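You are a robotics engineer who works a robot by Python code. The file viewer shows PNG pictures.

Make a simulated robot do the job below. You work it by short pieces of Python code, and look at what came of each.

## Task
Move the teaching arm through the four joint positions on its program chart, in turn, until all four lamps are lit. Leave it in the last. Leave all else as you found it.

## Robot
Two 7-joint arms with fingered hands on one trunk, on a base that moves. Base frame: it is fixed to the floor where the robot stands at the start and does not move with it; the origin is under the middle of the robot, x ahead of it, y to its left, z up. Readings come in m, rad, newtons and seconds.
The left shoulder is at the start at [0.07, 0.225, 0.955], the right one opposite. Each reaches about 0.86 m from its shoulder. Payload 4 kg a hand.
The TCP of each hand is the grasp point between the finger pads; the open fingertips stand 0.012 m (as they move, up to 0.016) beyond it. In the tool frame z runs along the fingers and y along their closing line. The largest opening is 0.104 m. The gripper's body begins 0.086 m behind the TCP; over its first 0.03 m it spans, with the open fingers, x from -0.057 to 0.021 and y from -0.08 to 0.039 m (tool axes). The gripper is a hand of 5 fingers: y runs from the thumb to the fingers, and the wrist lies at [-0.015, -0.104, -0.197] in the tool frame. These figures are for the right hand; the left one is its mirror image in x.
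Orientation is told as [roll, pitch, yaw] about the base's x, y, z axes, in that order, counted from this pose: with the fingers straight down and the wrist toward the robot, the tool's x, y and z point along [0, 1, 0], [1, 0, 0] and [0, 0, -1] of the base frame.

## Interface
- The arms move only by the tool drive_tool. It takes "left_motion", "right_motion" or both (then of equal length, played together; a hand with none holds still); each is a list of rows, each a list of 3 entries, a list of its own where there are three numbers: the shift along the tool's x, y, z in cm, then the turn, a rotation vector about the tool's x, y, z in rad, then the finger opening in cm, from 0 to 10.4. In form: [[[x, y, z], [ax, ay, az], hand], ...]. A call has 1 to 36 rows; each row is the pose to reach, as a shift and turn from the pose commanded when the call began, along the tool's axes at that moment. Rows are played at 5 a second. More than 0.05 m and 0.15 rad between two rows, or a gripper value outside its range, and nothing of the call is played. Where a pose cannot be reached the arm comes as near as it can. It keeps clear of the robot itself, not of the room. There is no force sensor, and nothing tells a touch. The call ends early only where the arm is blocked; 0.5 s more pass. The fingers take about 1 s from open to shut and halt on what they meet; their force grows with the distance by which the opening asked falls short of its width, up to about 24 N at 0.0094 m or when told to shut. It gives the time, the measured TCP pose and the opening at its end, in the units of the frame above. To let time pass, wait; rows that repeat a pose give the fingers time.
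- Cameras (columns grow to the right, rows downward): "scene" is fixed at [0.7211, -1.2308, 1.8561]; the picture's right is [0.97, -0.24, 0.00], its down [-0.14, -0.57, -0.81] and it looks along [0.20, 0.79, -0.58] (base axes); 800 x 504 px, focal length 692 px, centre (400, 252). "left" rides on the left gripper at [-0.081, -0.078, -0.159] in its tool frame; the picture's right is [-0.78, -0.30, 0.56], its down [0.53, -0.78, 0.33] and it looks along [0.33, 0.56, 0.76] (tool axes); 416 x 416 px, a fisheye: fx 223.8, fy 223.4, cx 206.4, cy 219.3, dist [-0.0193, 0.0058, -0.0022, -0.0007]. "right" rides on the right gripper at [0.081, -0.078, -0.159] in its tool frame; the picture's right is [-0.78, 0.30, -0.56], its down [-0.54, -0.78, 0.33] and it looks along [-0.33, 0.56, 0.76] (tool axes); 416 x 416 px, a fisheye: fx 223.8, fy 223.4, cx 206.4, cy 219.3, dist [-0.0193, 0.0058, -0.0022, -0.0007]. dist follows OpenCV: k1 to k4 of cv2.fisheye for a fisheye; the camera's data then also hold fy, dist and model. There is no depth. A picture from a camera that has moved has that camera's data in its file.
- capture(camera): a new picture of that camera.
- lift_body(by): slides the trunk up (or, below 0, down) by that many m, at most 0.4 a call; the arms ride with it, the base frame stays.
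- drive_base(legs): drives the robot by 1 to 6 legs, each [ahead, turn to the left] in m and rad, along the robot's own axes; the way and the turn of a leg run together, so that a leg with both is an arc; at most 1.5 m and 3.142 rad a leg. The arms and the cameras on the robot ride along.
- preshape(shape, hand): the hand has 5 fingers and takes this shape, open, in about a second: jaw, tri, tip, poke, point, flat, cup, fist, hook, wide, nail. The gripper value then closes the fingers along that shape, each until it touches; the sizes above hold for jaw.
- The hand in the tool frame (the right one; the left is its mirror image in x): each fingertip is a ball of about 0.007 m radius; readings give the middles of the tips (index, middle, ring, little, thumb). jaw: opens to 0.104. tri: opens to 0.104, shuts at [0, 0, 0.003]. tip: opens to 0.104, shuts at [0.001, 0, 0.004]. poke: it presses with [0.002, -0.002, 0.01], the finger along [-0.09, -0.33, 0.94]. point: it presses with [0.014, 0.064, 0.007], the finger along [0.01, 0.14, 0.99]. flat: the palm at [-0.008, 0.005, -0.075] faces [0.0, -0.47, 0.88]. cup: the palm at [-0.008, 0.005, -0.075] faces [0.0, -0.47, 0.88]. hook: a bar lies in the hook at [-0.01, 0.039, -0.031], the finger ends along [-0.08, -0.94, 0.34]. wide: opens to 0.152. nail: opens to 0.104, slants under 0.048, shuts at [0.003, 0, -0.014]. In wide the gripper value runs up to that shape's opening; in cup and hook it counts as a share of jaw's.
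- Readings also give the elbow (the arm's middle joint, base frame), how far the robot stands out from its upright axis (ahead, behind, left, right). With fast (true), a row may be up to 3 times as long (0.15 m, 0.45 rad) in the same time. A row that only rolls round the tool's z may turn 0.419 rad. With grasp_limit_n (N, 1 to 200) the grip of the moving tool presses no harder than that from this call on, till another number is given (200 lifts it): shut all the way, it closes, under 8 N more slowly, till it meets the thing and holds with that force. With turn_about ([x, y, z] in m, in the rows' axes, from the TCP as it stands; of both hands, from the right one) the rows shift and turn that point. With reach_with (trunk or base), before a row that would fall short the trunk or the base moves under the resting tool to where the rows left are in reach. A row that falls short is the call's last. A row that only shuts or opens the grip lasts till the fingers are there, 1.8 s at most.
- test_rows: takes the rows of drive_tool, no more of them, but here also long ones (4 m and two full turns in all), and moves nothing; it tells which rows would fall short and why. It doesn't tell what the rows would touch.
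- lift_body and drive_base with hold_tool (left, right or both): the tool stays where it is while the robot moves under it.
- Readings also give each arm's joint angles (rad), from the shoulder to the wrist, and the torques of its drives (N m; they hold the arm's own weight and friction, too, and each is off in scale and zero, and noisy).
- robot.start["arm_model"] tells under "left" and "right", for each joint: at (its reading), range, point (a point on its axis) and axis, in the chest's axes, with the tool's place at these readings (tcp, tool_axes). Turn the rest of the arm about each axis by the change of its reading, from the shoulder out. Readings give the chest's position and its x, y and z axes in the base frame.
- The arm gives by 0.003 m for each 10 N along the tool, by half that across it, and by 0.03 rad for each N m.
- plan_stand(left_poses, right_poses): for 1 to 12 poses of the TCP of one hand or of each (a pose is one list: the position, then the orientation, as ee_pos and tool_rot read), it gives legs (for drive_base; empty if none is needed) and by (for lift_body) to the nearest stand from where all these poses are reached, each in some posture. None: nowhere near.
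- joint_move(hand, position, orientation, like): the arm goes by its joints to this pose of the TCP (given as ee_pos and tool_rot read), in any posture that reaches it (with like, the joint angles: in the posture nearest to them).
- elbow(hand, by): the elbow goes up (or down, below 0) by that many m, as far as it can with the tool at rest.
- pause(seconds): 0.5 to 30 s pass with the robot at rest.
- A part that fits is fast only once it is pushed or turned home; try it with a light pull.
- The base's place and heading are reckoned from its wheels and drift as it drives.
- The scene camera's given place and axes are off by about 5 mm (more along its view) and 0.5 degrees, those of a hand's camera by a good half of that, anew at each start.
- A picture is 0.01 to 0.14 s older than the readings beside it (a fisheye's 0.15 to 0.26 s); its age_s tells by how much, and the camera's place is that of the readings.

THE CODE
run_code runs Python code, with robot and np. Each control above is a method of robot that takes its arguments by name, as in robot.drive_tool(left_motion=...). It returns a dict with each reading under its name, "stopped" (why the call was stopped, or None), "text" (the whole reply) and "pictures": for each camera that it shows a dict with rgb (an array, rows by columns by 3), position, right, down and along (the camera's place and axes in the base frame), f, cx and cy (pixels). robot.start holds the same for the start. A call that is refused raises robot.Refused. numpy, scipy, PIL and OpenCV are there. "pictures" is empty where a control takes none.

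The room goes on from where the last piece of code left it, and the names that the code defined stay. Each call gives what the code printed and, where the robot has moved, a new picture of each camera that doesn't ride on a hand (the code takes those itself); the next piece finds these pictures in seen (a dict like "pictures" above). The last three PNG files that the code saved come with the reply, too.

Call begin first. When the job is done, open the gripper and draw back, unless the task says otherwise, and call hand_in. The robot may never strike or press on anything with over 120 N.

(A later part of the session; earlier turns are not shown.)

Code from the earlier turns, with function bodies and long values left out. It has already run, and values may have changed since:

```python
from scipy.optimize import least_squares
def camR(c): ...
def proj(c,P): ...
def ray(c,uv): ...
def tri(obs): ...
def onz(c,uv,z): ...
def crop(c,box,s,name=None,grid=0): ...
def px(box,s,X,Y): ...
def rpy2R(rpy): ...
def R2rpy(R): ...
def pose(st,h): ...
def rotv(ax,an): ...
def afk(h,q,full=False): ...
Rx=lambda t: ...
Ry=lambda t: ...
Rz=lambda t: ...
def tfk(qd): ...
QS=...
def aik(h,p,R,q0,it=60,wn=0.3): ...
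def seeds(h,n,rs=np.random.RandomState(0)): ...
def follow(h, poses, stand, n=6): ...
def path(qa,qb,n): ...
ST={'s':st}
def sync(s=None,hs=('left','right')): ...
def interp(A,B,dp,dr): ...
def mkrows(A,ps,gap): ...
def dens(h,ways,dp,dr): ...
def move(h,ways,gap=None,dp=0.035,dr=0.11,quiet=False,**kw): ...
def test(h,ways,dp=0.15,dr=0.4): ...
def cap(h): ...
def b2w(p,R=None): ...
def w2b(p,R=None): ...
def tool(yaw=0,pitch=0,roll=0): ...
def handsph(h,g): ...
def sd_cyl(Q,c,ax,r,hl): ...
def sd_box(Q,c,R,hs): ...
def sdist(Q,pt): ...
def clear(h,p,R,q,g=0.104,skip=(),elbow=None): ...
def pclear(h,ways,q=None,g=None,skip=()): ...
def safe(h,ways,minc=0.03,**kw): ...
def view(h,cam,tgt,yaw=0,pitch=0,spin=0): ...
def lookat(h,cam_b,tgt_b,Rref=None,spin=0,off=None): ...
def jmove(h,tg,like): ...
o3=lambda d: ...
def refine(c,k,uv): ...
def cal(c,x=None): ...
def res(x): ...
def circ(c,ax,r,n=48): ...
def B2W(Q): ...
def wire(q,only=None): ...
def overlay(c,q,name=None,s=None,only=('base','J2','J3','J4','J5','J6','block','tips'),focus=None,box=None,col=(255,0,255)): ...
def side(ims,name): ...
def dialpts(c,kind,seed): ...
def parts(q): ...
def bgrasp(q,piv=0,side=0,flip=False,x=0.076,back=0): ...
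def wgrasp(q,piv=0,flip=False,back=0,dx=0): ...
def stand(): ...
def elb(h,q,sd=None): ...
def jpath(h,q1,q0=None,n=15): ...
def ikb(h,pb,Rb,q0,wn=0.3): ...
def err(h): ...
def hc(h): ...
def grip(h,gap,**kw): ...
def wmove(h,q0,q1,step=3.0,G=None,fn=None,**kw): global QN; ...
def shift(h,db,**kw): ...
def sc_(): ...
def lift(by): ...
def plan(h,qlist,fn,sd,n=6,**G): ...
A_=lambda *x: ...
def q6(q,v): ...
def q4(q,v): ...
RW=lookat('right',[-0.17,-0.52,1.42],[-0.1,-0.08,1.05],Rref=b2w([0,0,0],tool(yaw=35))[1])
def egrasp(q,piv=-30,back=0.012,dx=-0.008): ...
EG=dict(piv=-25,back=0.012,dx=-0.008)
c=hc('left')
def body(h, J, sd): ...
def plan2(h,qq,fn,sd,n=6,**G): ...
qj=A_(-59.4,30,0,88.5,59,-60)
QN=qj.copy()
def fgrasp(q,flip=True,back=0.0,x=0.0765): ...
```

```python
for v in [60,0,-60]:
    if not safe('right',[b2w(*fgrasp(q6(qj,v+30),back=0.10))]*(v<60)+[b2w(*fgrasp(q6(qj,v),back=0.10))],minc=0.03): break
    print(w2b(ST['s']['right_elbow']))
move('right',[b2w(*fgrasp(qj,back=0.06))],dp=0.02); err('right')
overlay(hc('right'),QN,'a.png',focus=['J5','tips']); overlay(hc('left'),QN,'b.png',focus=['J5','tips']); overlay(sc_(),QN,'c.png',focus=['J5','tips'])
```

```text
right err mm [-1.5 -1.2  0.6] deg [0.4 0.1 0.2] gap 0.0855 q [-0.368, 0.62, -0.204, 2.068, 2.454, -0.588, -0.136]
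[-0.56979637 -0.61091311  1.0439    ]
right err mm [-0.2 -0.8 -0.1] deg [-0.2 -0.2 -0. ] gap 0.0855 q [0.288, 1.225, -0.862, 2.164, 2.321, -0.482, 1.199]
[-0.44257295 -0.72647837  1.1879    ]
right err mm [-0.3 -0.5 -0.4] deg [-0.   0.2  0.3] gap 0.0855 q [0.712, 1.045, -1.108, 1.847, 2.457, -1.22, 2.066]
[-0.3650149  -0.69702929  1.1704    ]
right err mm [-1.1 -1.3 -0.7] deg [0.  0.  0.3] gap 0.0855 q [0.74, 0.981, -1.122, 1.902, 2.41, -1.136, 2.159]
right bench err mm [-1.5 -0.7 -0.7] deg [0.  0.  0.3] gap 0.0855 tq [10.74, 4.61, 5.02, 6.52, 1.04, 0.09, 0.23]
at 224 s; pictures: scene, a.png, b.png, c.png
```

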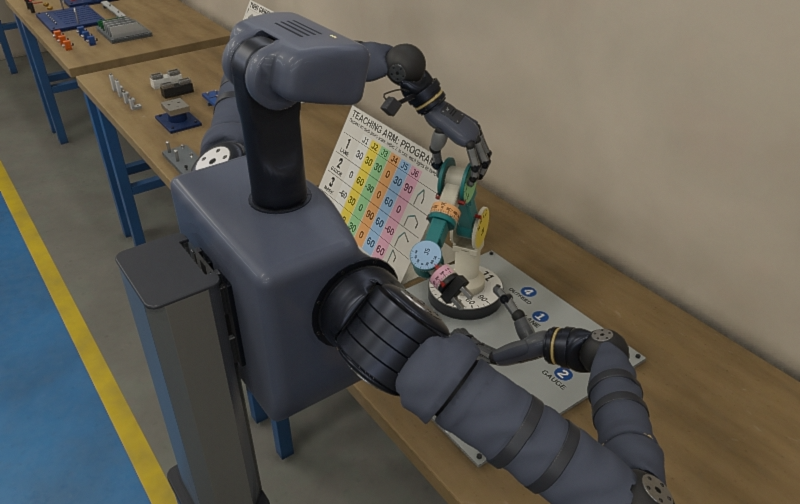

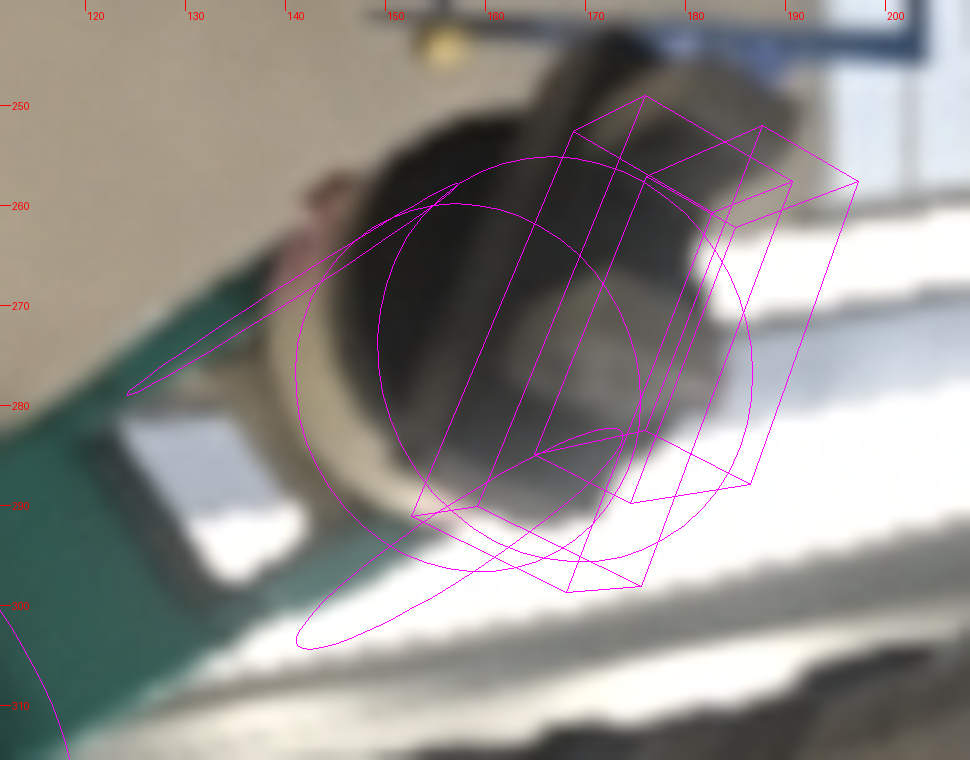

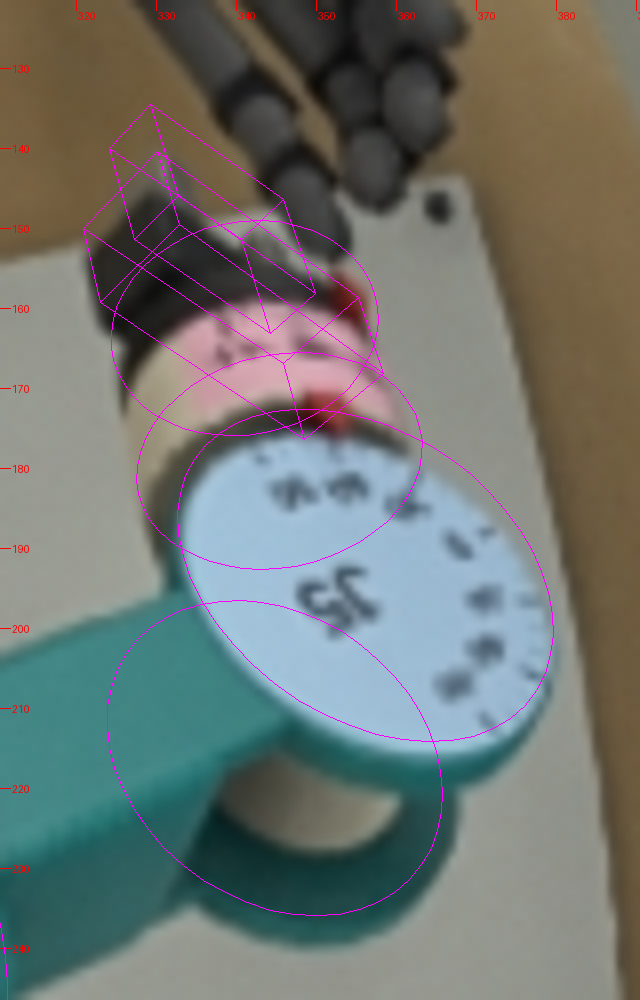

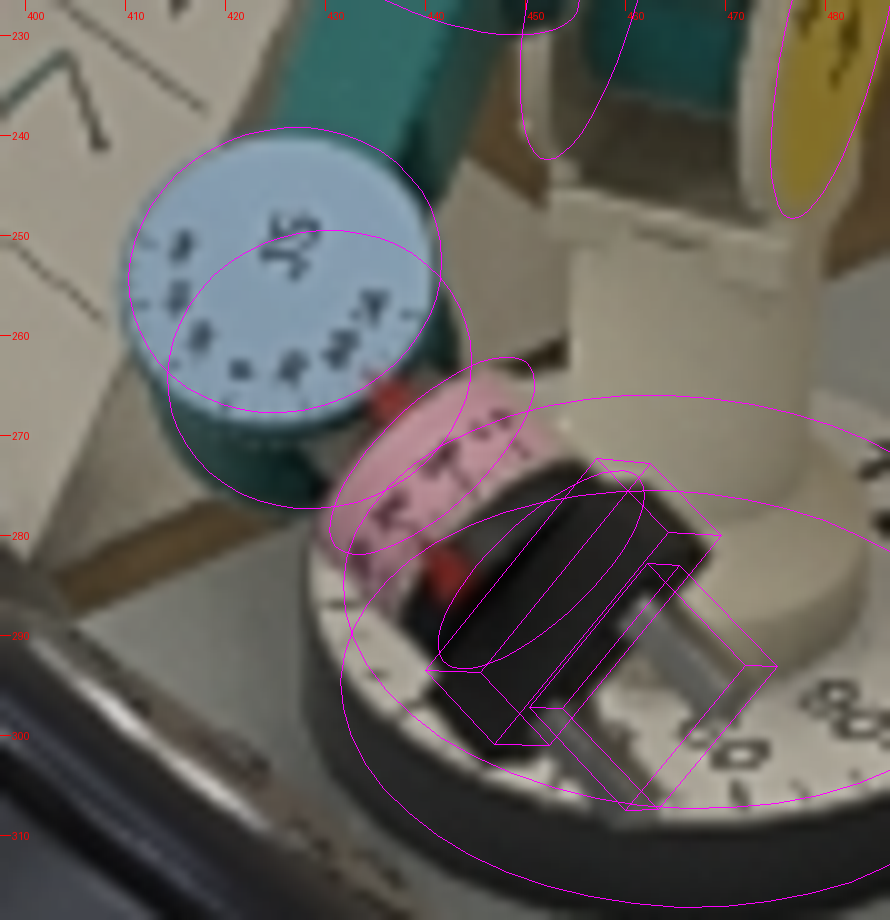

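```python
cR,cL,cS=hc('right'),hc('left'),sc_()
def fpt(q,k):
    F=tfk(q); W=F[6][0]
    return {'block':W+F[6][1][:,0]*0.0755,'tip':W+F[6][1][:,0]*0.11,'J5':W+F[4][1][:,1]*0.021,'J5n':W-F[4][1][:,1]*0.021,'J3':F[3][0]+F[3][1][:,1]*0.025,'J3n':F[3][0]-F[3][1][:,1]*0.025}[k]
def fitq(q0,obs,sig=(2,2,2,4,4,4)):
    tg=[(cal(c),k,proj(cal(c),b2w(fpt(q0,k)))[0]+np.array(d),w) for c,k,d,w in obs]
    f=lambda q:np.r_[np.concatenate([(proj(c,b2w(fpt(q,k)))[0]-uv)/w for c,k,uv,w in tg]),(q-q0)/np.array(sig)]
    so=least_squares(f,q0); print(so.x.round(1),so.fun.round(1)); return so.x
qj=fitq(qj,[(cR,'block',(-4.3,-6.7),2),(cL,'block',(-1,2.5),1.5),(cL,'J5',(-0.3,2),1),(cS,'block',(-1.5,1.5),0.7),(cS,'tip',(-2.5,2),0.7),(cS,'J5',(-0.7,1),0.4),(cS,'J3',(0,0),0.6)]); QN=qj.copy()
side([overlay(cR,QN,focus=['J5','tips'],s=6),overlay(cL,QN,focus=['J5','tips'],s=6),overlay(cS,QN,focus=['J5','tips'],s=6)],'a.png')
```

```text
[-59.9  30.1   1.   86.6  58.1 -60. ] [ 1.3  0.7  1.4  1.1  0.4  0.6  0.2  0.2  1.1  0.1  0.6 -0.4 -0.7  0.1
 -0.2  0.   0.5 -0.5 -0.2  0. ]
at 224 s; pictures: a.png
```

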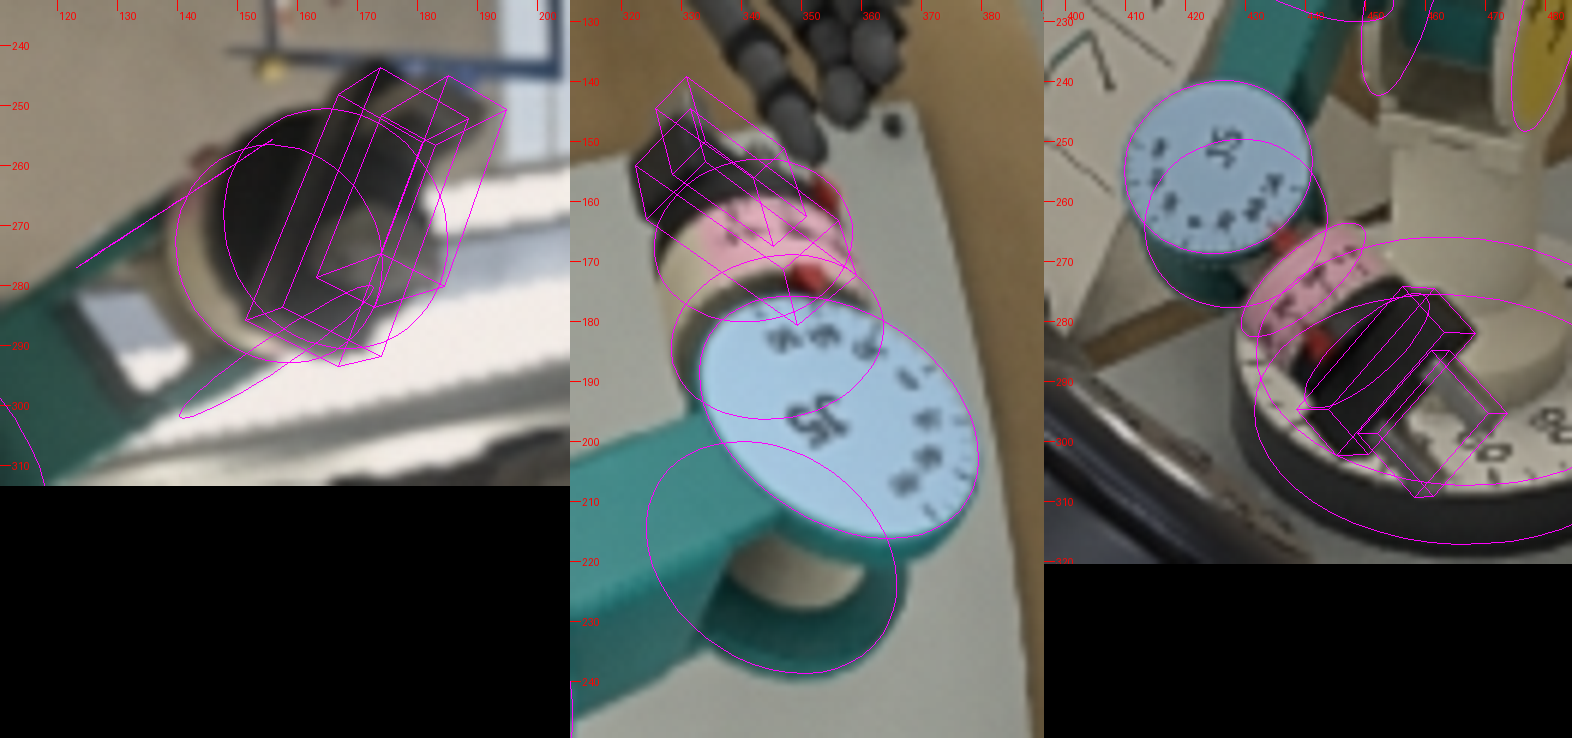

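```python
move('right',[b2w(*fgrasp(qj,back=0.04)),b2w(*fgrasp(qj))],dp=0.012); err('right')
grip('right',3.6)
i0=overlay(hc('right'),QN,focus=['J5','tips'],s=5)
FG=dict(flip=True)
qk=qj.copy(); qk[5]=0; qk[4]=59
wmove('right',qj,qk,step=4,G=FG,fn=fgrasp)
side([i0,overlay(hc('right'),QN,focus=['J5','tips'],s=5)],'a.png')
side([overlay(hc('left'),QN,focus=['J5','tips'],s=7),overlay(sc_(),QN,focus=['J5','tips'],s=7)],'b.png')
```

```text
right err mm [ 1.5 -2.  -1.1] deg [ 0.1 -0.1  0.1] gap 0.0855 q [0.761, 0.843, -1.152, 1.929, 2.346, -1.018, 2.25]
right bench err mm [ 0.7 -2.8 -1.2] deg [ 0.1 -0.2  0.1] gap 0.0855 tq [10.59, 4.17, 5.08, 6.75, 1.03, 0.2, 0.2]
None 0.0412 [[0.0067, 0.0345, 0.0043], [-0.0114, 0.0237, 0.0028], [-0.0266, 0.0232, -0.0004], [-0.043, 0.026, -0.012], [-0.0007, -0.0269, 0.0018]]
right err mm [ 0.1 -1.1 -1.6] deg [0.  0.  0.1] gap 0.0429 q [0.59, 1.004, -1.176, 2.244, 1.672, -0.297, 1.887]
right bench err mm [-0.3 -1.1 -1.6] deg [0.1 0.  0. ] gap 0.0429 tq [9.54, 5.02, 4.79, 7.41, 0.22, 1.19, 0.19]
elbow [-0.376 -0.689  1.147]
at 232 s; pictures: scene, a.png, b.png
```

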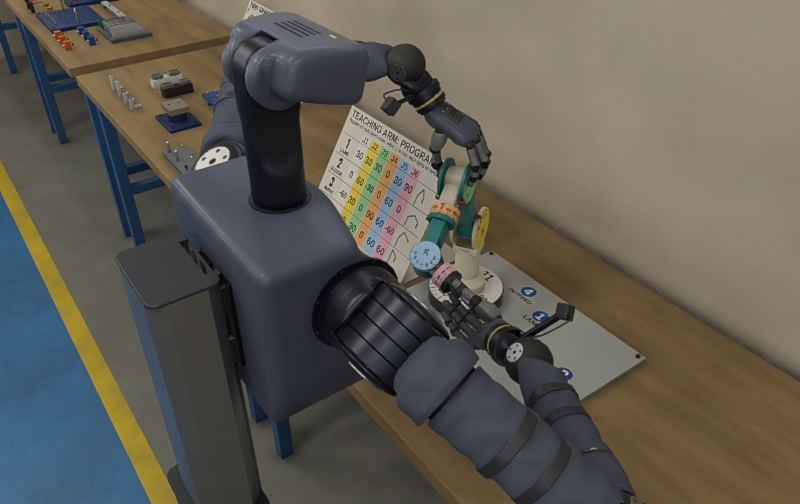

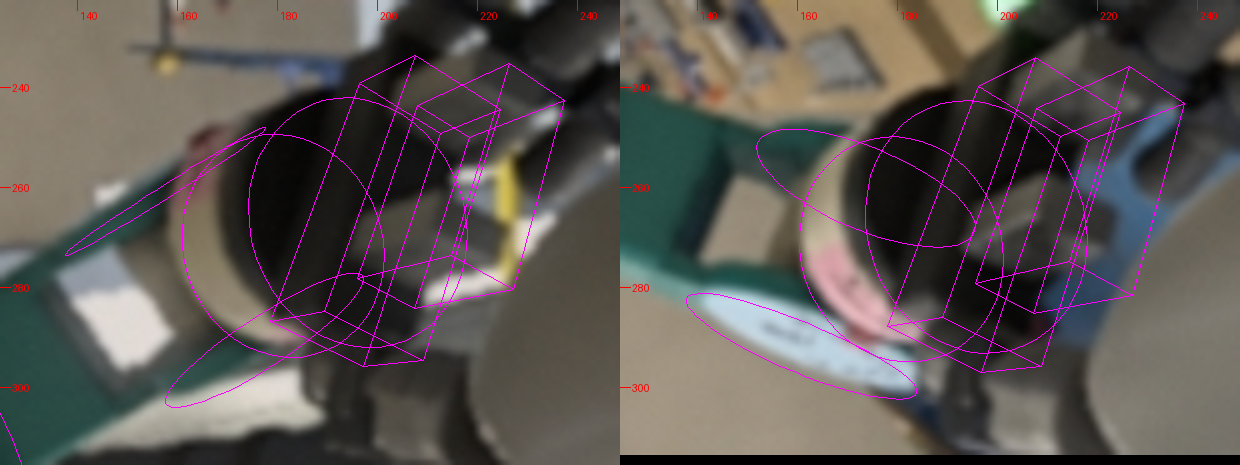

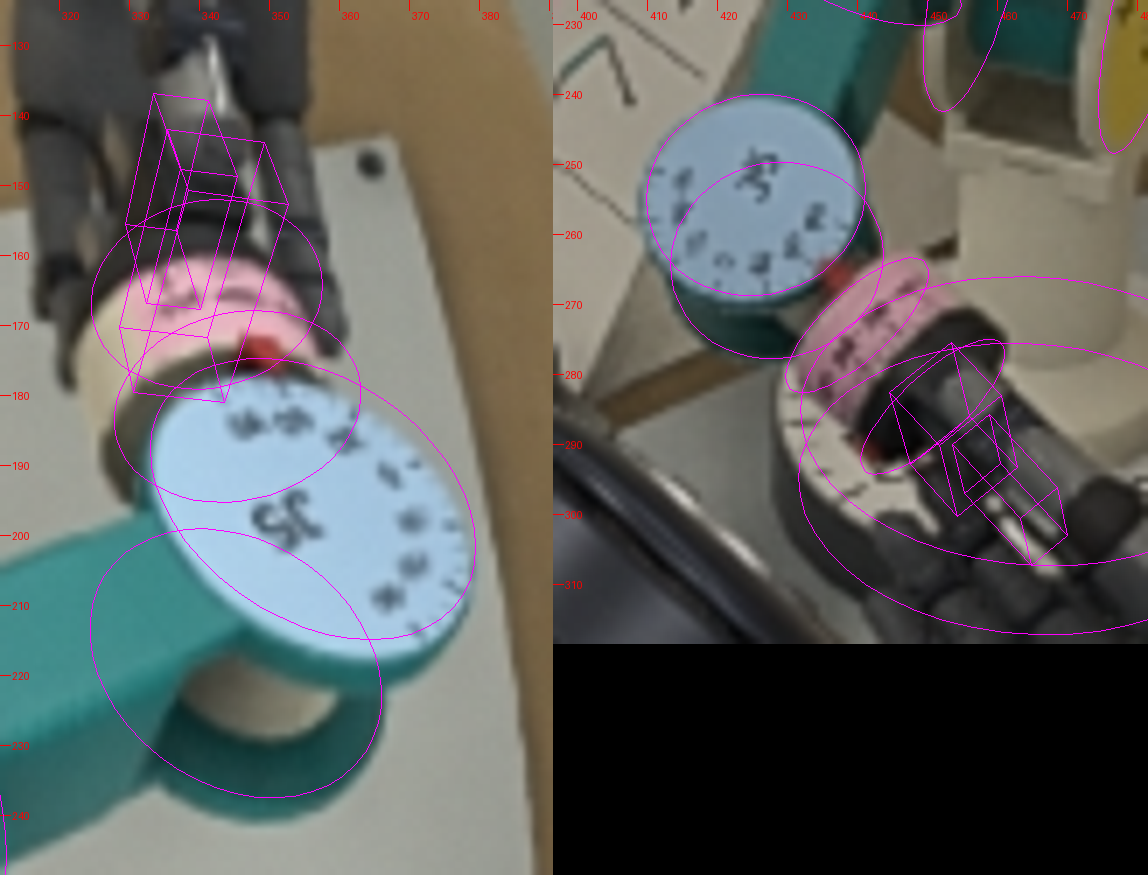

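```python
ql=qk.copy(); ql[5]=60.5; ql[4]=59.5
wmove('right',qk,ql,step=4,G=FG,fn=fgrasp)
i0=overlay(hc('right'),QN,focus=['J5','tips'],s=5)
grip('right',8.5)
move('right',[b2w(*fgrasp(ql,back=0.09))],dp=0.015); err('right')
side([i0,overlay(hc('right'),QN,focus=['J5','tips'],s=7)],'a.png')
side([overlay(hc('left'),QN,focus=['J5','tips'],s=7),overlay(sc_(),QN,focus=['J5','tips'],s=7)],'b.png')
```

```text
right err mm [ 1.   0.1 -2.7] deg [-0.1  0.1  0.3] gap 0.0427 q [0.131, 0.819, -0.965, 2.138, 0.74, 0.29, 1.614]
right bench err mm [ 1.  -0.4 -2.5] deg [-0.1  0.1  0.1] gap 0.0427 tq [7.67, 4.35, 4.45, 9.21, 0.29, 2.14, 0.29]
elbow [-0.451 -0.651  1.069]
None 0.0883 [[0.0054, 0.0491, 0.0044], [-0.0114, 0.0497, 0.004], [-0.0261, 0.0495, -0.0004], [-0.0427, 0.0495, -0.0152], [-0.001, -0.0507, 0.0036]]
right err mm [-0.1 -2.8 -0.6] deg [-0.3 -0.2  0.1] gap 0.0882 q [0.192, 1.066, -1.065, 2.033, 0.656, 0.597, 1.826]
right bench err mm [-1.  -2.2 -0.6] deg [-0.3 -0.1  0.1] gap 0.0882 tq [6.08, 7.03, 3.42, 8.23, 0.07, 1.26, 0.02]
at 240 s; pictures: scene, a.png, b.png
```

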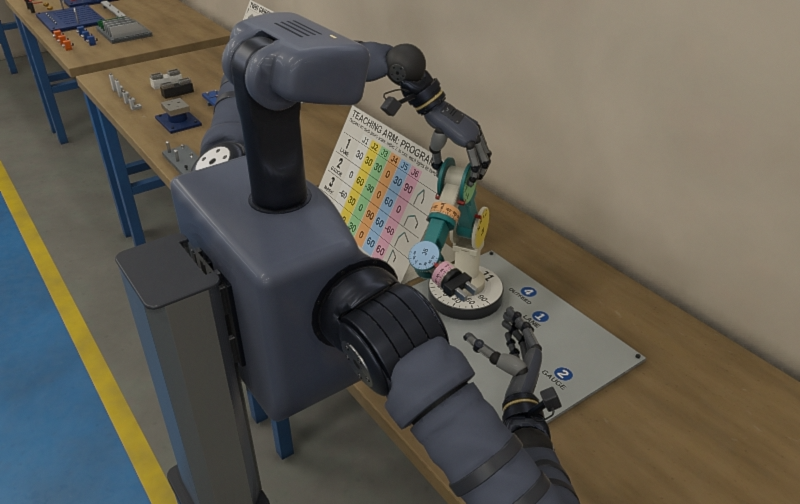

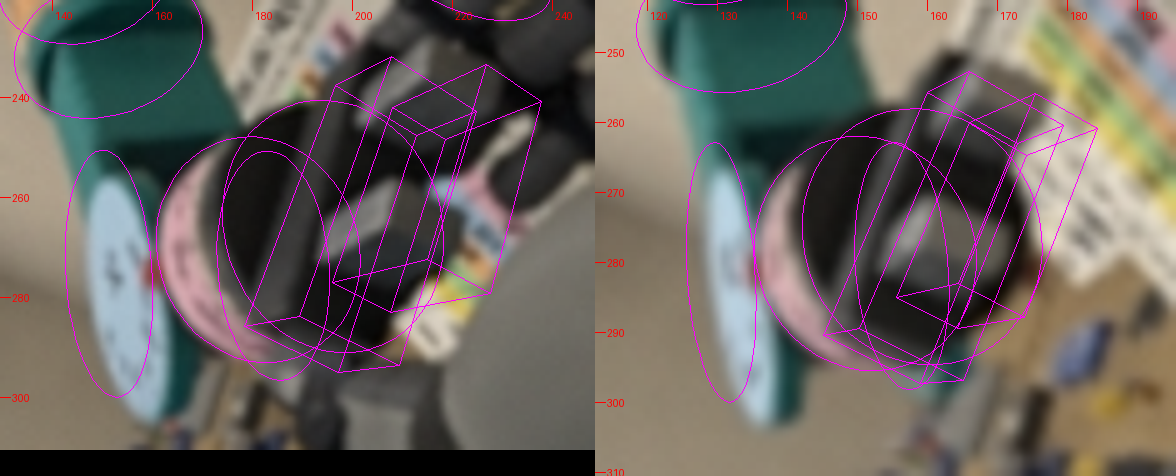

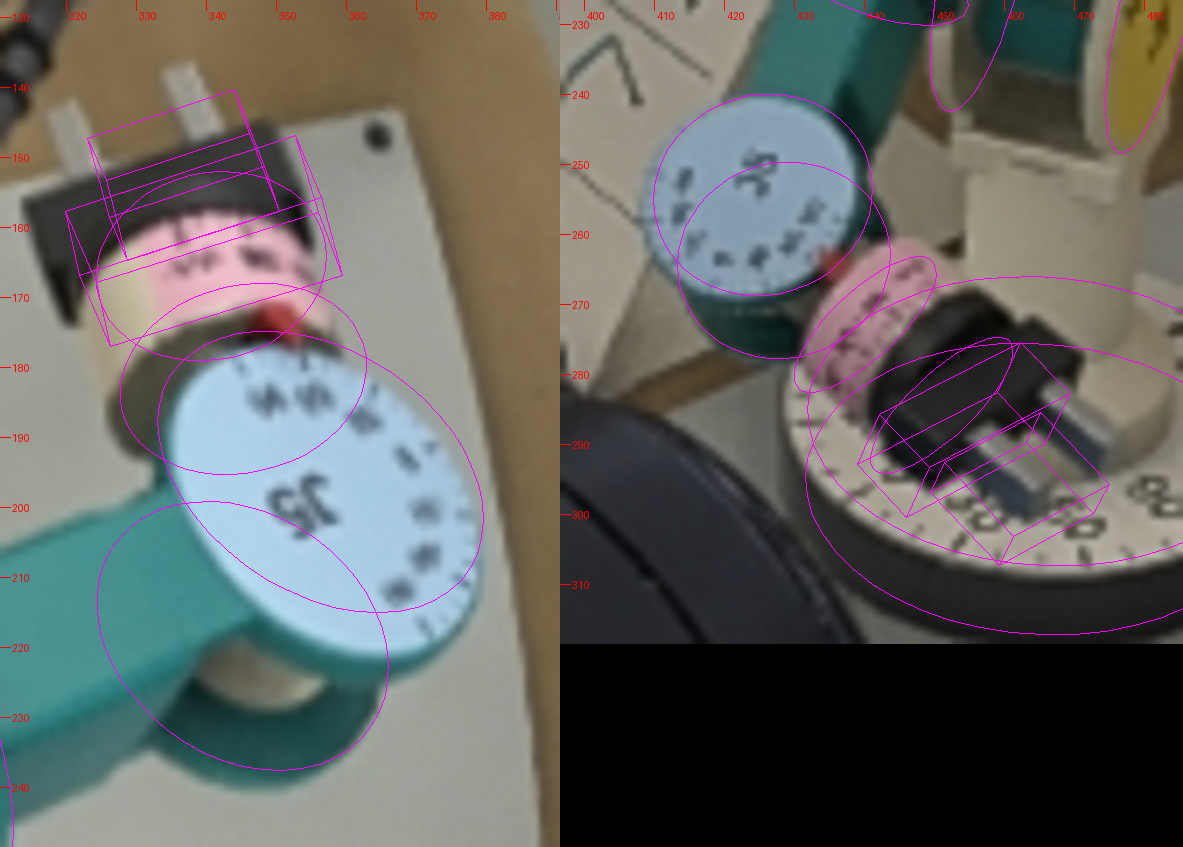

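```python
cR,cL,cS=hc('right'),hc('left'),sc_()
qm=fitq(ql,[(cL,'block',(-5,-5),2),(cL,'J5',(0.7,4.5),1),(cS,'block',(2.5,-3),0.7),(cS,'tip',(3,-5.5),0.7),(cS,'J5',(-1.5,0),0.4),(cS,'J3',(0,0),0.6)],sig=(2,2,2,10,6,4)); QN=qm.copy()
mid=b2w([-0.13,-0.42,1.16],tool(yaw=70,pitch=-10,roll=65))
ok=safe('right',[mid,RW],minc=0.03)
if ok:
    q_=qm.copy(); q_[:3]=(-60.5,30,0); q2_=q_.copy(); q2_[0]=0.5
    wmove('left',q_,q2_,step=3,G=EG,fn=egrasp)
    grip('left',9.0)
    move('left',[b2w(*egrasp(q2_,piv=-25,back=0.10))],dp=0.02); err('left')
    QN=qm.copy(); QN[0]=0
    overlay(hc('left'),QN,'a.png',focus=['J3','J5','tips']); overlay(sc_(),QN,'b.png',focus=['J3','J5','tips']); overlay(hc('right'),QN,'c.png',box=(60,60,300,260))
```

```text
[-60.   29.9   2.1  93.8  64.3  60.5] [ 0.9  1.   0.1 -0.6 -0.7 -1.  -0.  -0.1  0.5  0.6 -0.  -0.3 -0.  -0.1
  0.5  0.7  0.8  0. ]
right err mm [ 0.8 -2.1 -1. ] deg [-0.  -0.  -0.1] gap 0.0882 q [1.555, 1.22, -1.206, 1.73, -0.894, 1.41, 2.868]
left err mm [ 1.3 -2.3  1.2] deg [-0.2  0.3 -0.5] gap 0.0424 q [2.15, 0.513, -1.937, 1.824, 1.393, -1.269, 1.3]
left bench err mm [ 0.2 -2.7  1.2] deg [ 0.   0.3 -0.6] gap 0.0422 tq [14.87, 1.53, 5.04, -2.98, -0.34, -0.43, 0.32]
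elbow [-0.238  0.176  1.461]
None 0.0913 [[-0.0057, 0.0521, 0.0042], [0.0108, 0.0525, 0.0038], [0.0278, 0.0517, -0.0001], [0.0426, 0.0519, -0.0161], [0.0002, -0.0526, 0.0036]]
left err mm [ 0.  -3.2  2.2] deg [ 0.1  0.3 -0. ] gap 0.0909 q [2.257, 0.468, -1.84, 1.67, 1.557, -1.388, 1.155]
left bench err mm [-0.9 -3.2  2.1] deg [ 0.2  0.1 -0. ] gap 0.0909 tq [14.71, 0.2, 5.49, -3.71, -0.69, 0.13, -0.01]
at 253 s; pictures: scene, a.png, b.png, c.png
```

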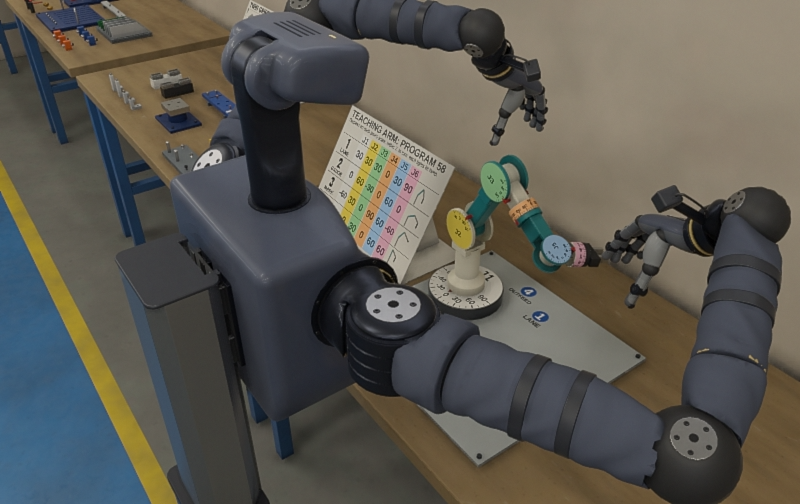

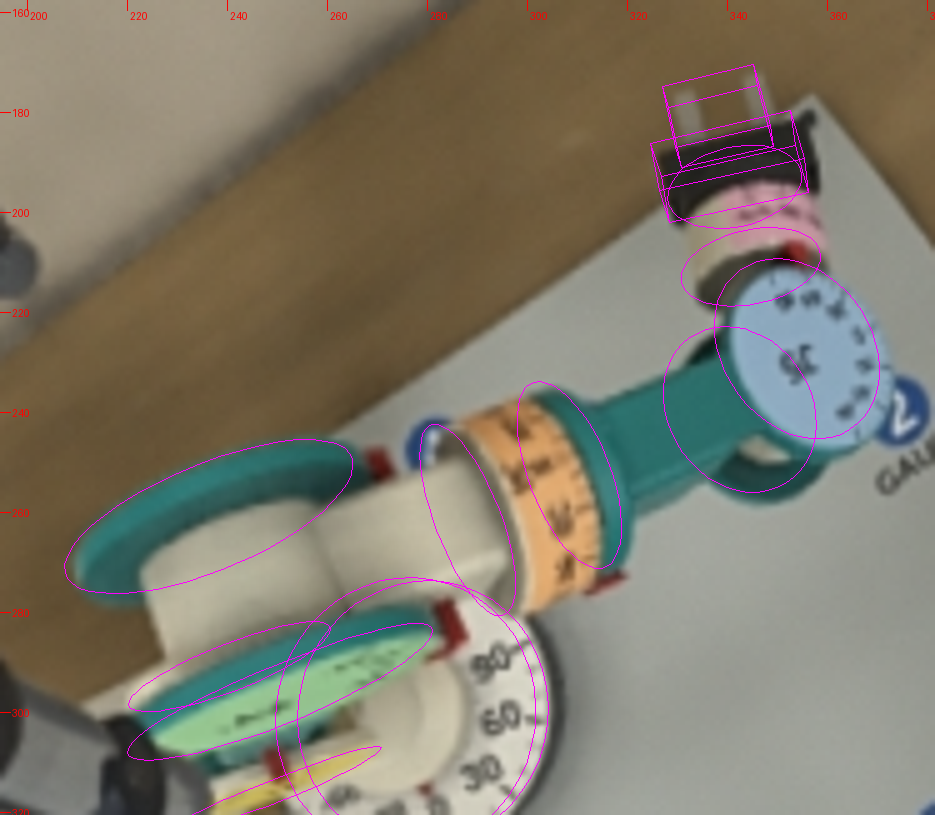

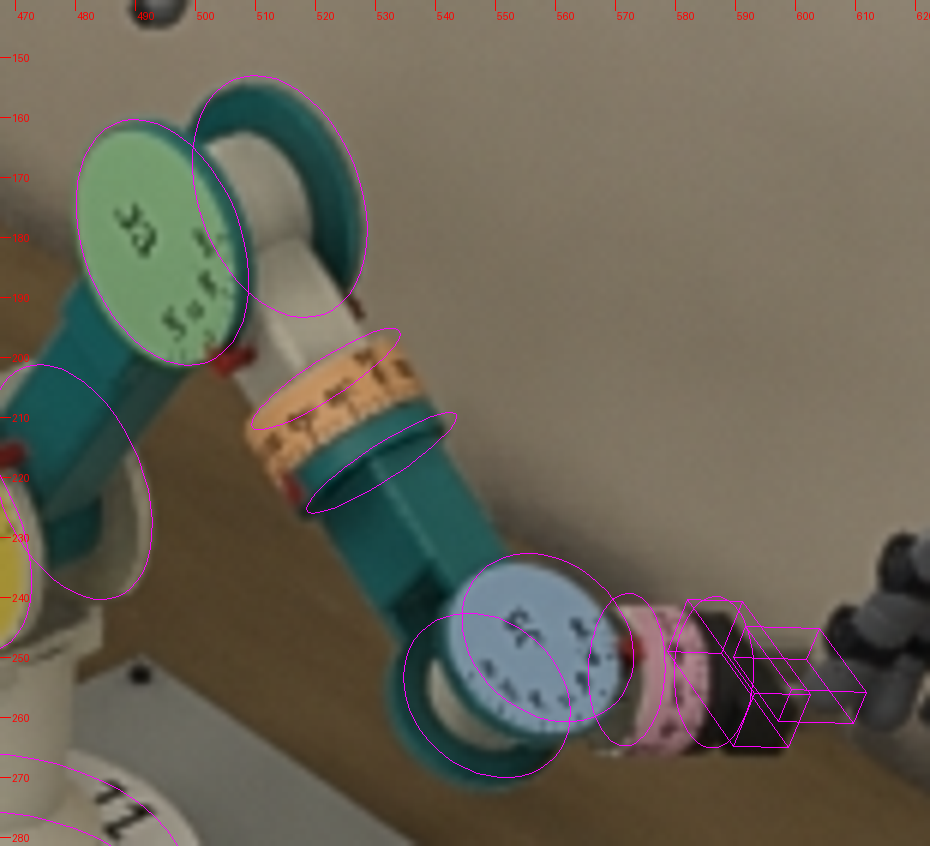

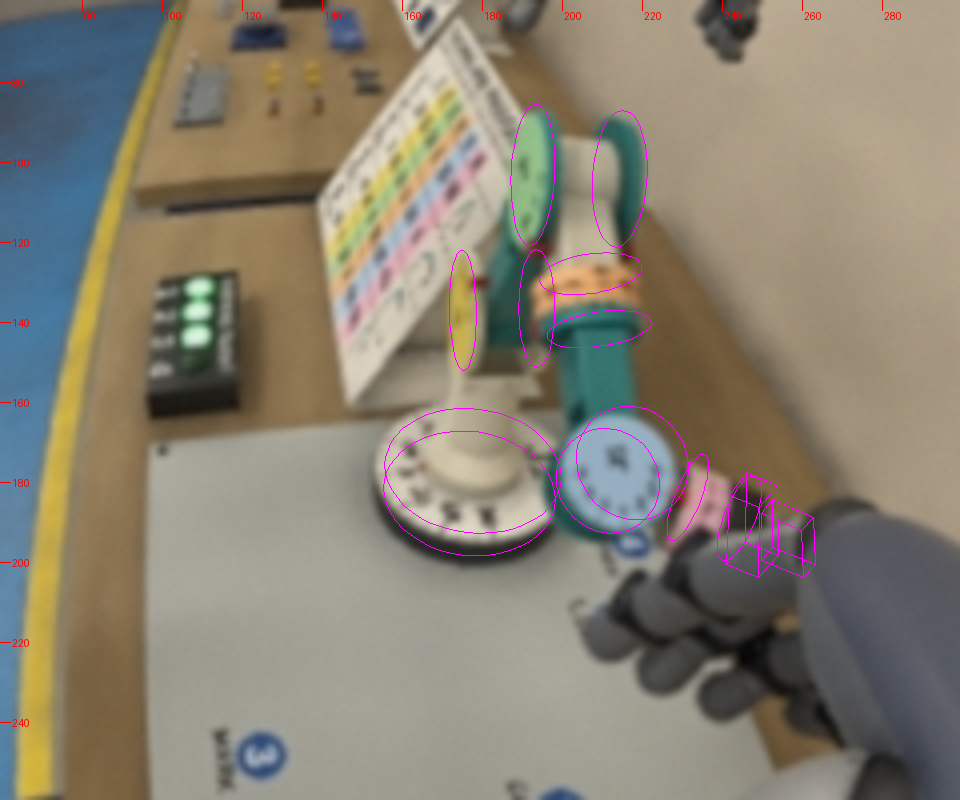

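```python
cR,cL,cS=hc('right'),hc('left'),sc_()
qm=fitq(QN,[(cL,'block',(2,0.3),2),(cL,'J5',(3,1.5),1.5),(cS,'block',(-0.5,1),0.7),(cS,'J5',(-2,2),0.4),(cS,'J5n',(-2,1.7),0.4),(cS,'J3n',(-0.2,0.5),0.5),(cR,'J5',(-2.5,2),1.5)],sig=(2,2,2,6,3,4)); QN=qm.copy()
LW=b2w([-0.22,0.12,1.38],tool(yaw=-15,pitch=-10))
safe('left',[LW])
WG=dict(piv=0,dx=0.008,back=0.002)
preb=wgrasp(qm,piv=0,dx=0.008,back=0.07)
qt,e=ikb('right',*preb,[0.85,0.26,-1.6,1.65,-1.25,-1.87,2.2],wn=0.05); print(qt.round(2),e)
def jways(h,qs,n=8):
    sd=stand(); out=[]; q0=np.array(ST['s'][h+'_joint angles'])
    for q1 in qs:
        for u in np.linspace(0,1,n+1)[1:]:
            p,R=afk(h,q0+(np.array(q1)-q0)*u); out.append(b2w(np.array(sd[:3])+Rz(sd[3])@p,Rz(sd[3])@R))
        q0=np.array(q1)
    return out
ways=jways('right',[[1.3,1.0,-1.4,1.9,-0.9,-0.9,2.4],qt],5)[:-1]+[b2w(*preb)]
print([w2b(w[0]).round(2).tolist() for w in ways]); print(pclear('right',ways))
qn=A_(0,30,30,0,60,60)
test('right',ways+[b2w(*wgrasp(q,**WG)) for q in path(qm,q4(qm,0),6)+[qn]],dr=0.6)
```

```text
[-1.1 30.4  2.2 95.1 65.5 60.5] [ 0.   0.7 -0.6  1.1 -1.   0.3  0.1  0.1  1.3 -0.3 -0.5  0.5 -0.1 -0.6
 -0.5  0.2  0.1  0.2  0.4  0. ]
left err mm [-0.4 -2.8  1.5] deg [-0.3  0.1 -0.3] gap 0.0909 q [2.613, 1.506, -1.553, 2.215, 1.887, -1.635, 0.565]
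[ 0.67  0.21 -1.6   1.68 -1.52 -1.98  2.11] 0.00012158319001069279
[[-0.04, -0.39, 1.25], [0.02, -0.36, 1.28], [0.07, -0.35, 1.3], [0.1, -0.37, 1.33], [0.11, -0.41, 1.34], [0.11, -0.37, 1.28], [0.08, -0.32, 1.23], [0.04, -0.28, 1.18], [-0.01, -0.25, 1.14], [-0.07, -0.22, 1.11]]
(-0.0265, 'J5', 21)
17 every row is in reach
right fingertips at the last pose, as now bent (base frame): [[1.262, -0.206, 1.071], [1.265, -0.213, 1.056], [1.269, -0.224, 1.044], [1.277, -0.244, 1.038], [1.17, -0.247, 1.065]]
at 256 s; pictures: scene
```

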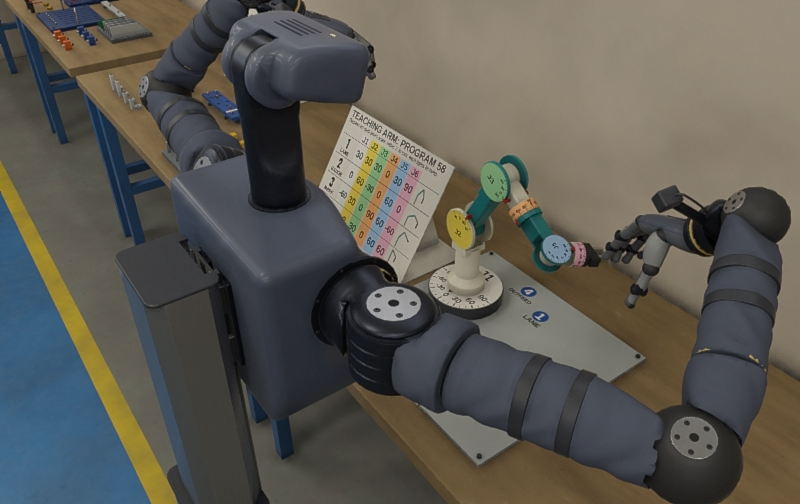

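```python
w1=jways('right',[[1.3,1.0,-1.4,1.9,-0.9,-0.9,2.4]],5)
w2=[b2w(*wgrasp(q4(qm,v),piv=0,dx=0.008,back=bk)) for v,bk in [(35,0.11),(55,0.09),(75,0.075),(qm[3],0.06)]]
print(pclear('right',w1+w2))
t=test('right',w1+w2+[b2w(*wgrasp(q,**WG)) for q in path(qm,q4(qm,0),6)+[qn]],dr=0.6)
if 'every row' in t['text']:
    safe('right',w1+w2,minc=0.02); err('right'); print(w2b(ST['s']['right_elbow']))
overlay(hc('right'),QN,'a.png',focus=['J3','J5','tips'])
```

```text
(0.0337, 'J5', 5)
17 every row is in reach
right fingertips at the last pose, as now bent (base frame): [[1.262, -0.206, 1.071], [1.265, -0.213, 1.056], [1.269, -0.224, 1.044], [1.277, -0.244, 1.038], [1.17, -0.247, 1.065]]
right err mm [-0.5 -0.6  1.6] deg [-0.1  0.   0.1] gap 0.0882 q [0.572, 0.215, -1.449, 1.674, -1.593, -1.836, 2.128]
right bench err mm [-0.7 -0.4  1.7] deg [-0.1  0.1  0.1] gap 0.0882 tq [11.18, -2.37, 3.42, 8.68, -0.77, 0.29, 0.13]
[-0.31215713 -0.47383102  1.0298    ]
at 265 s; pictures: scene, a.png
```

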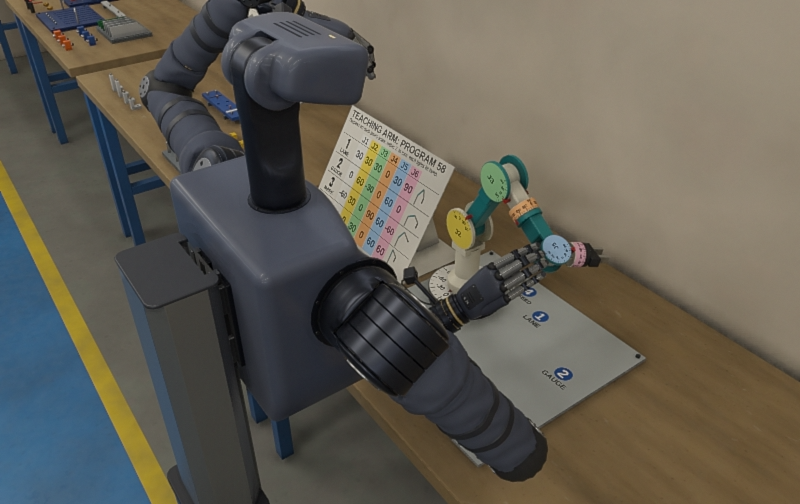

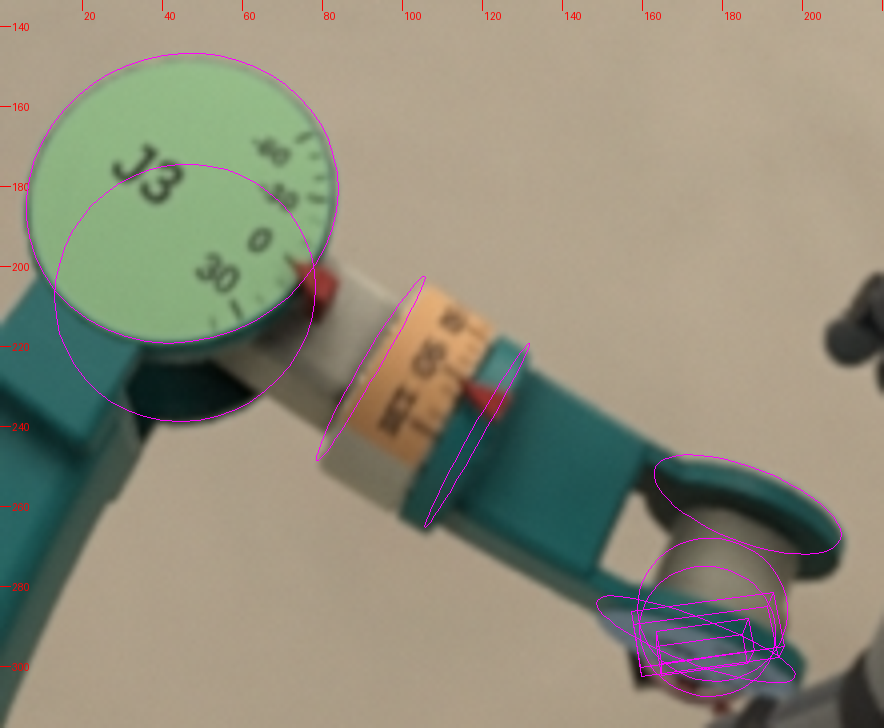

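```python
qo=A_(0,0,30,0,64,60)
t=test('right',[b2w(*wgrasp(q,**WG)) for q in path(qm,q4(qm,0),6)+path(q4(qm,0),qo,4)[1:]],dr=0.6)
if 'every row' in t['text']:
    move('right',[b2w(*wgrasp(qm,**WG))],dp=0.015); err('right')
    grip('right',2.6)
    wmove('right',qm,q4(qm,-1.0),step=4)
    overlay(hc('right'),QN,'a.png',box=(0,100,300,400))
    wmove('right',QN,A_(0,-3.5,35,-1,64,60),step=2)
    QN=qo.copy()
    overlay(hc('right'),QN,'b.png',box=(0,100,300,400)); overlay(hc('left'),QN,'c.png',box=(200,0,416,416))
```

```text
9 every row is in reach
right fingertips at the last pose, as now bent (base frame): [[1.25, -0.176, 1.151], [1.255, -0.189, 1.143], [1.261, -0.204, 1.138], [1.269, -0.224, 1.143], [1.159, -0.219, 1.148]]
right err mm [ 1.6 -2.1 -0.5] deg [-0.1 -0.1  0.2] gap 0.0882 q [0.595, 0.182, -1.321, 1.538, -1.553, -1.705, 2.229]
right bench err mm [ 0.4 -1.  -1.8] deg [-0.1  0.1  0.1] gap 0.0882 tq [11.32, -2.52, 3.28, 7.76, -0.84, 0.16, 0.12]
None 0.0316 [[0.0066, 0.0241, 0.0041], [-0.0113, 0.024, 0.0038], [-0.0278, 0.0239, -0.0006], [-0.0436, 0.0179, -0.0125], [-0.0004, -0.0291, 0.003]]
right err mm [-0.5  0.3 -2.4] deg [ 0.1 -0.1  0. ] gap 0.0333 q [0.96, 0.586, -0.885, 1.96, 0.815, -1.279, 1.283]
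right bench err mm [-0.4  0.4 -2.2] deg [-0.1 -0.3 -0.1] gap 0.0333 tq [15.71, 2.07, 7.2, 6.32, -0.47, 1.37, 0.21]
elbow [-0.251 -0.59   1.151]
right err mm [ 4.8 -9.2 -1.3] deg [-0.2 -0.3 -0.4] gap 0.0333 q [1.098, 0.314, -0.977, 1.819, 0.721, -1.395, 1.375]
right bench err mm [  1.2 -10.3  -1.2] deg [-0.4 -0.2 -0.3] gap 0.0333 tq [17.96, -6.82, 5.77, 8.88, 0.39, 3.69, 0.63]
elbow [-0.203 -0.507  1.168]
at 279 s; pictures: scene, a.png, b.png, c.png
```

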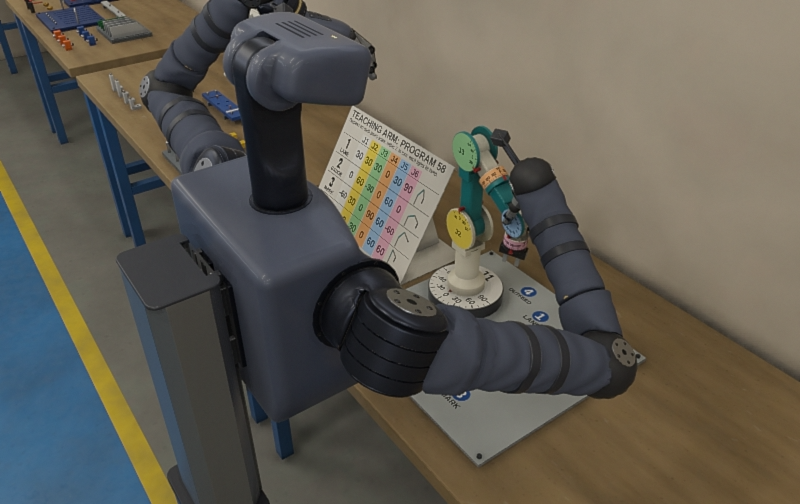

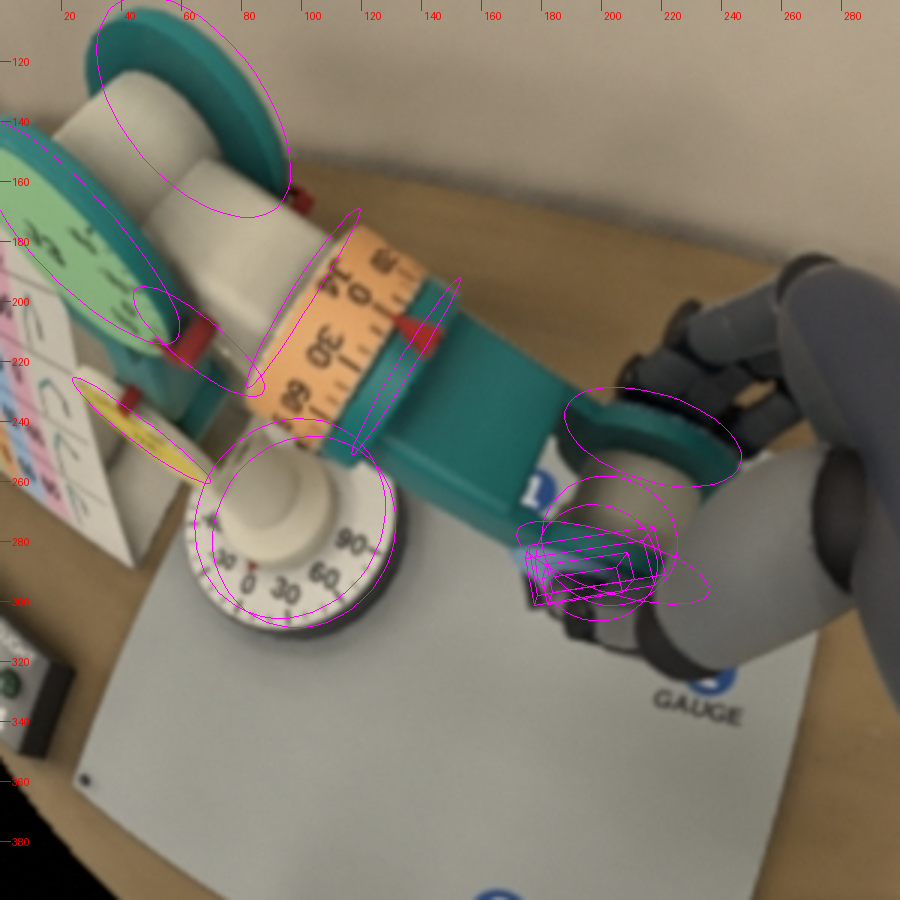

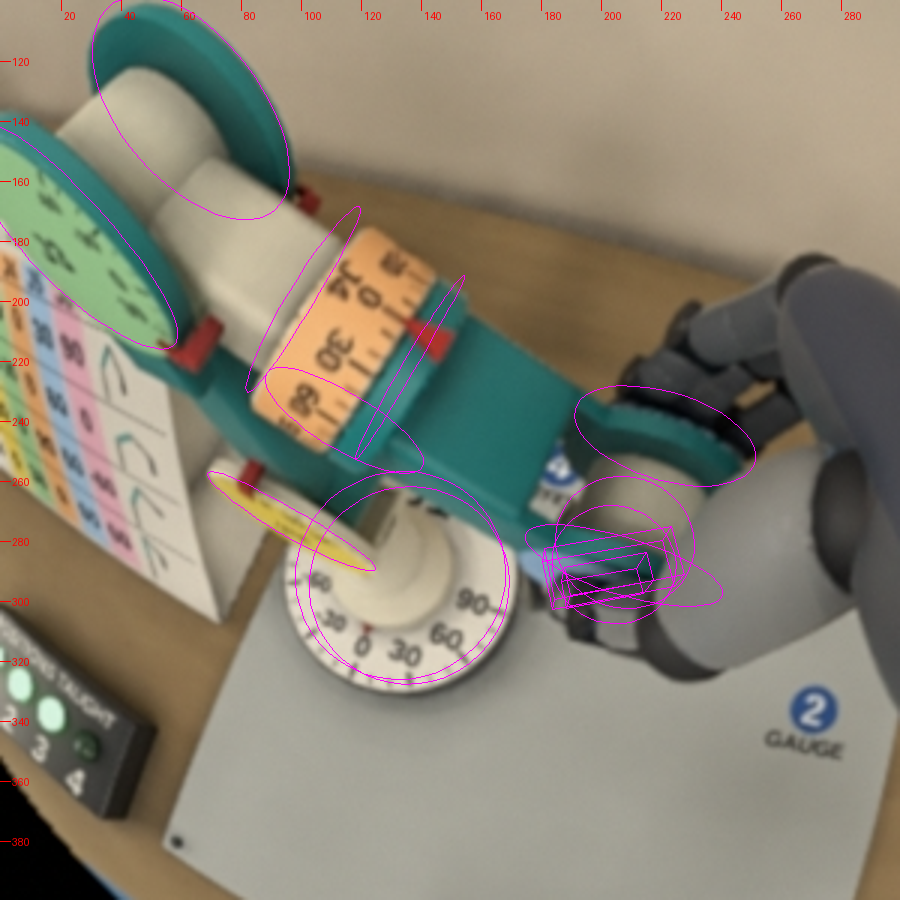

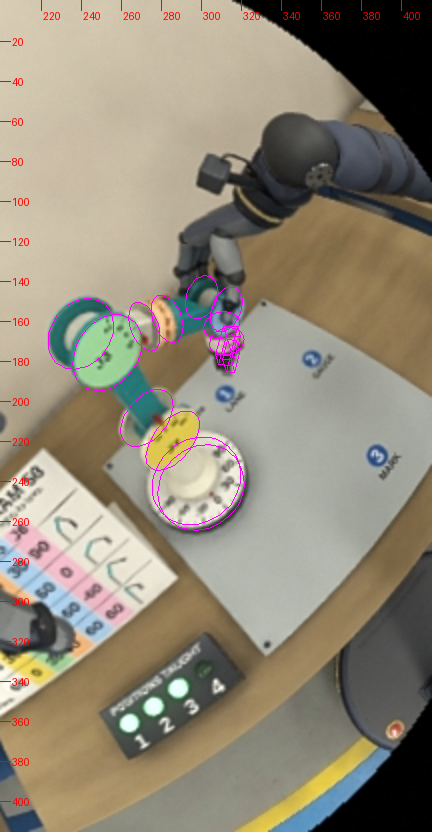

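```python
shift('right',[-0.001,-0.010,-0.001],dp=0.004); err('right')
grip('right',8.5)
move('right',[b2w(*wgrasp(qo,piv=0,dx=0.008,back=0.08))],dp=0.02)
ways=[b2w(*wgrasp(qo,piv=35,dx=0.008,back=0.11)),b2w(*bgrasp(q6(qo,25),piv=-10,back=0.10)),b2w(*bgrasp(qo,piv=-5,back=0.05))]
print(safe('right',ways,minc=0.015)); err('right'); print(w2b(ST['s']['right_elbow']))
cR,cL,cS=hc('right'),hc('left'),sc_()
overlay(cR,QN,'a.png',focus=['J4','J5','tips']); overlay(cS,QN,'b.png',focus=['J3','J2','tips']); overlay(cL,QN,'c.png',focus=['J3','J2','tips'])
```

```text
right err mm [ 0.9  0.7 -1.2] deg [ 0.1 -0.4  0.2] gap 0.0333 q [1.087, 0.333, -0.97, 1.834, 0.73, -1.384, 1.365]
right bench err mm [ 0.8  0.2 -1.2] deg [-0.  -0.6  0.3] gap 0.0333 tq [17.0, -2.78, 5.89, 7.07, -0.01, 1.36, 0.41]
None 0.0869 [[0.0061, 0.0502, 0.0042], [-0.0112, 0.05, 0.0039], [-0.0277, 0.0505, 0.0018], [-0.0416, 0.0464, -0.0138], [-0.0001, -0.0497, 0.0035]]
right err mm [-0.9 -0.7  0. ] deg [0.  0.1 0.4] gap 0.0868 q [1.225, 0.396, -0.878, 1.861, 0.897, -1.511, 1.325]
right err mm [-0.7  0.   0.4] deg [-0.  -0.1 -0.1] gap 0.0868 q [0.072, -0.005, -0.869, 1.909, -1.204, -1.089, 2.674]
True
right bench err mm [-0.4  0.2  0.5] deg [-0.1 -0.1 -0.1] gap 0.0868 tq [7.14, -4.1, -0.58, 9.65, -0.91, 0.68, 0.13]
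[-0.45511099 -0.40376931  0.9729    ]
at 290 s; pictures: scene, a.png, b.png, c.png
```

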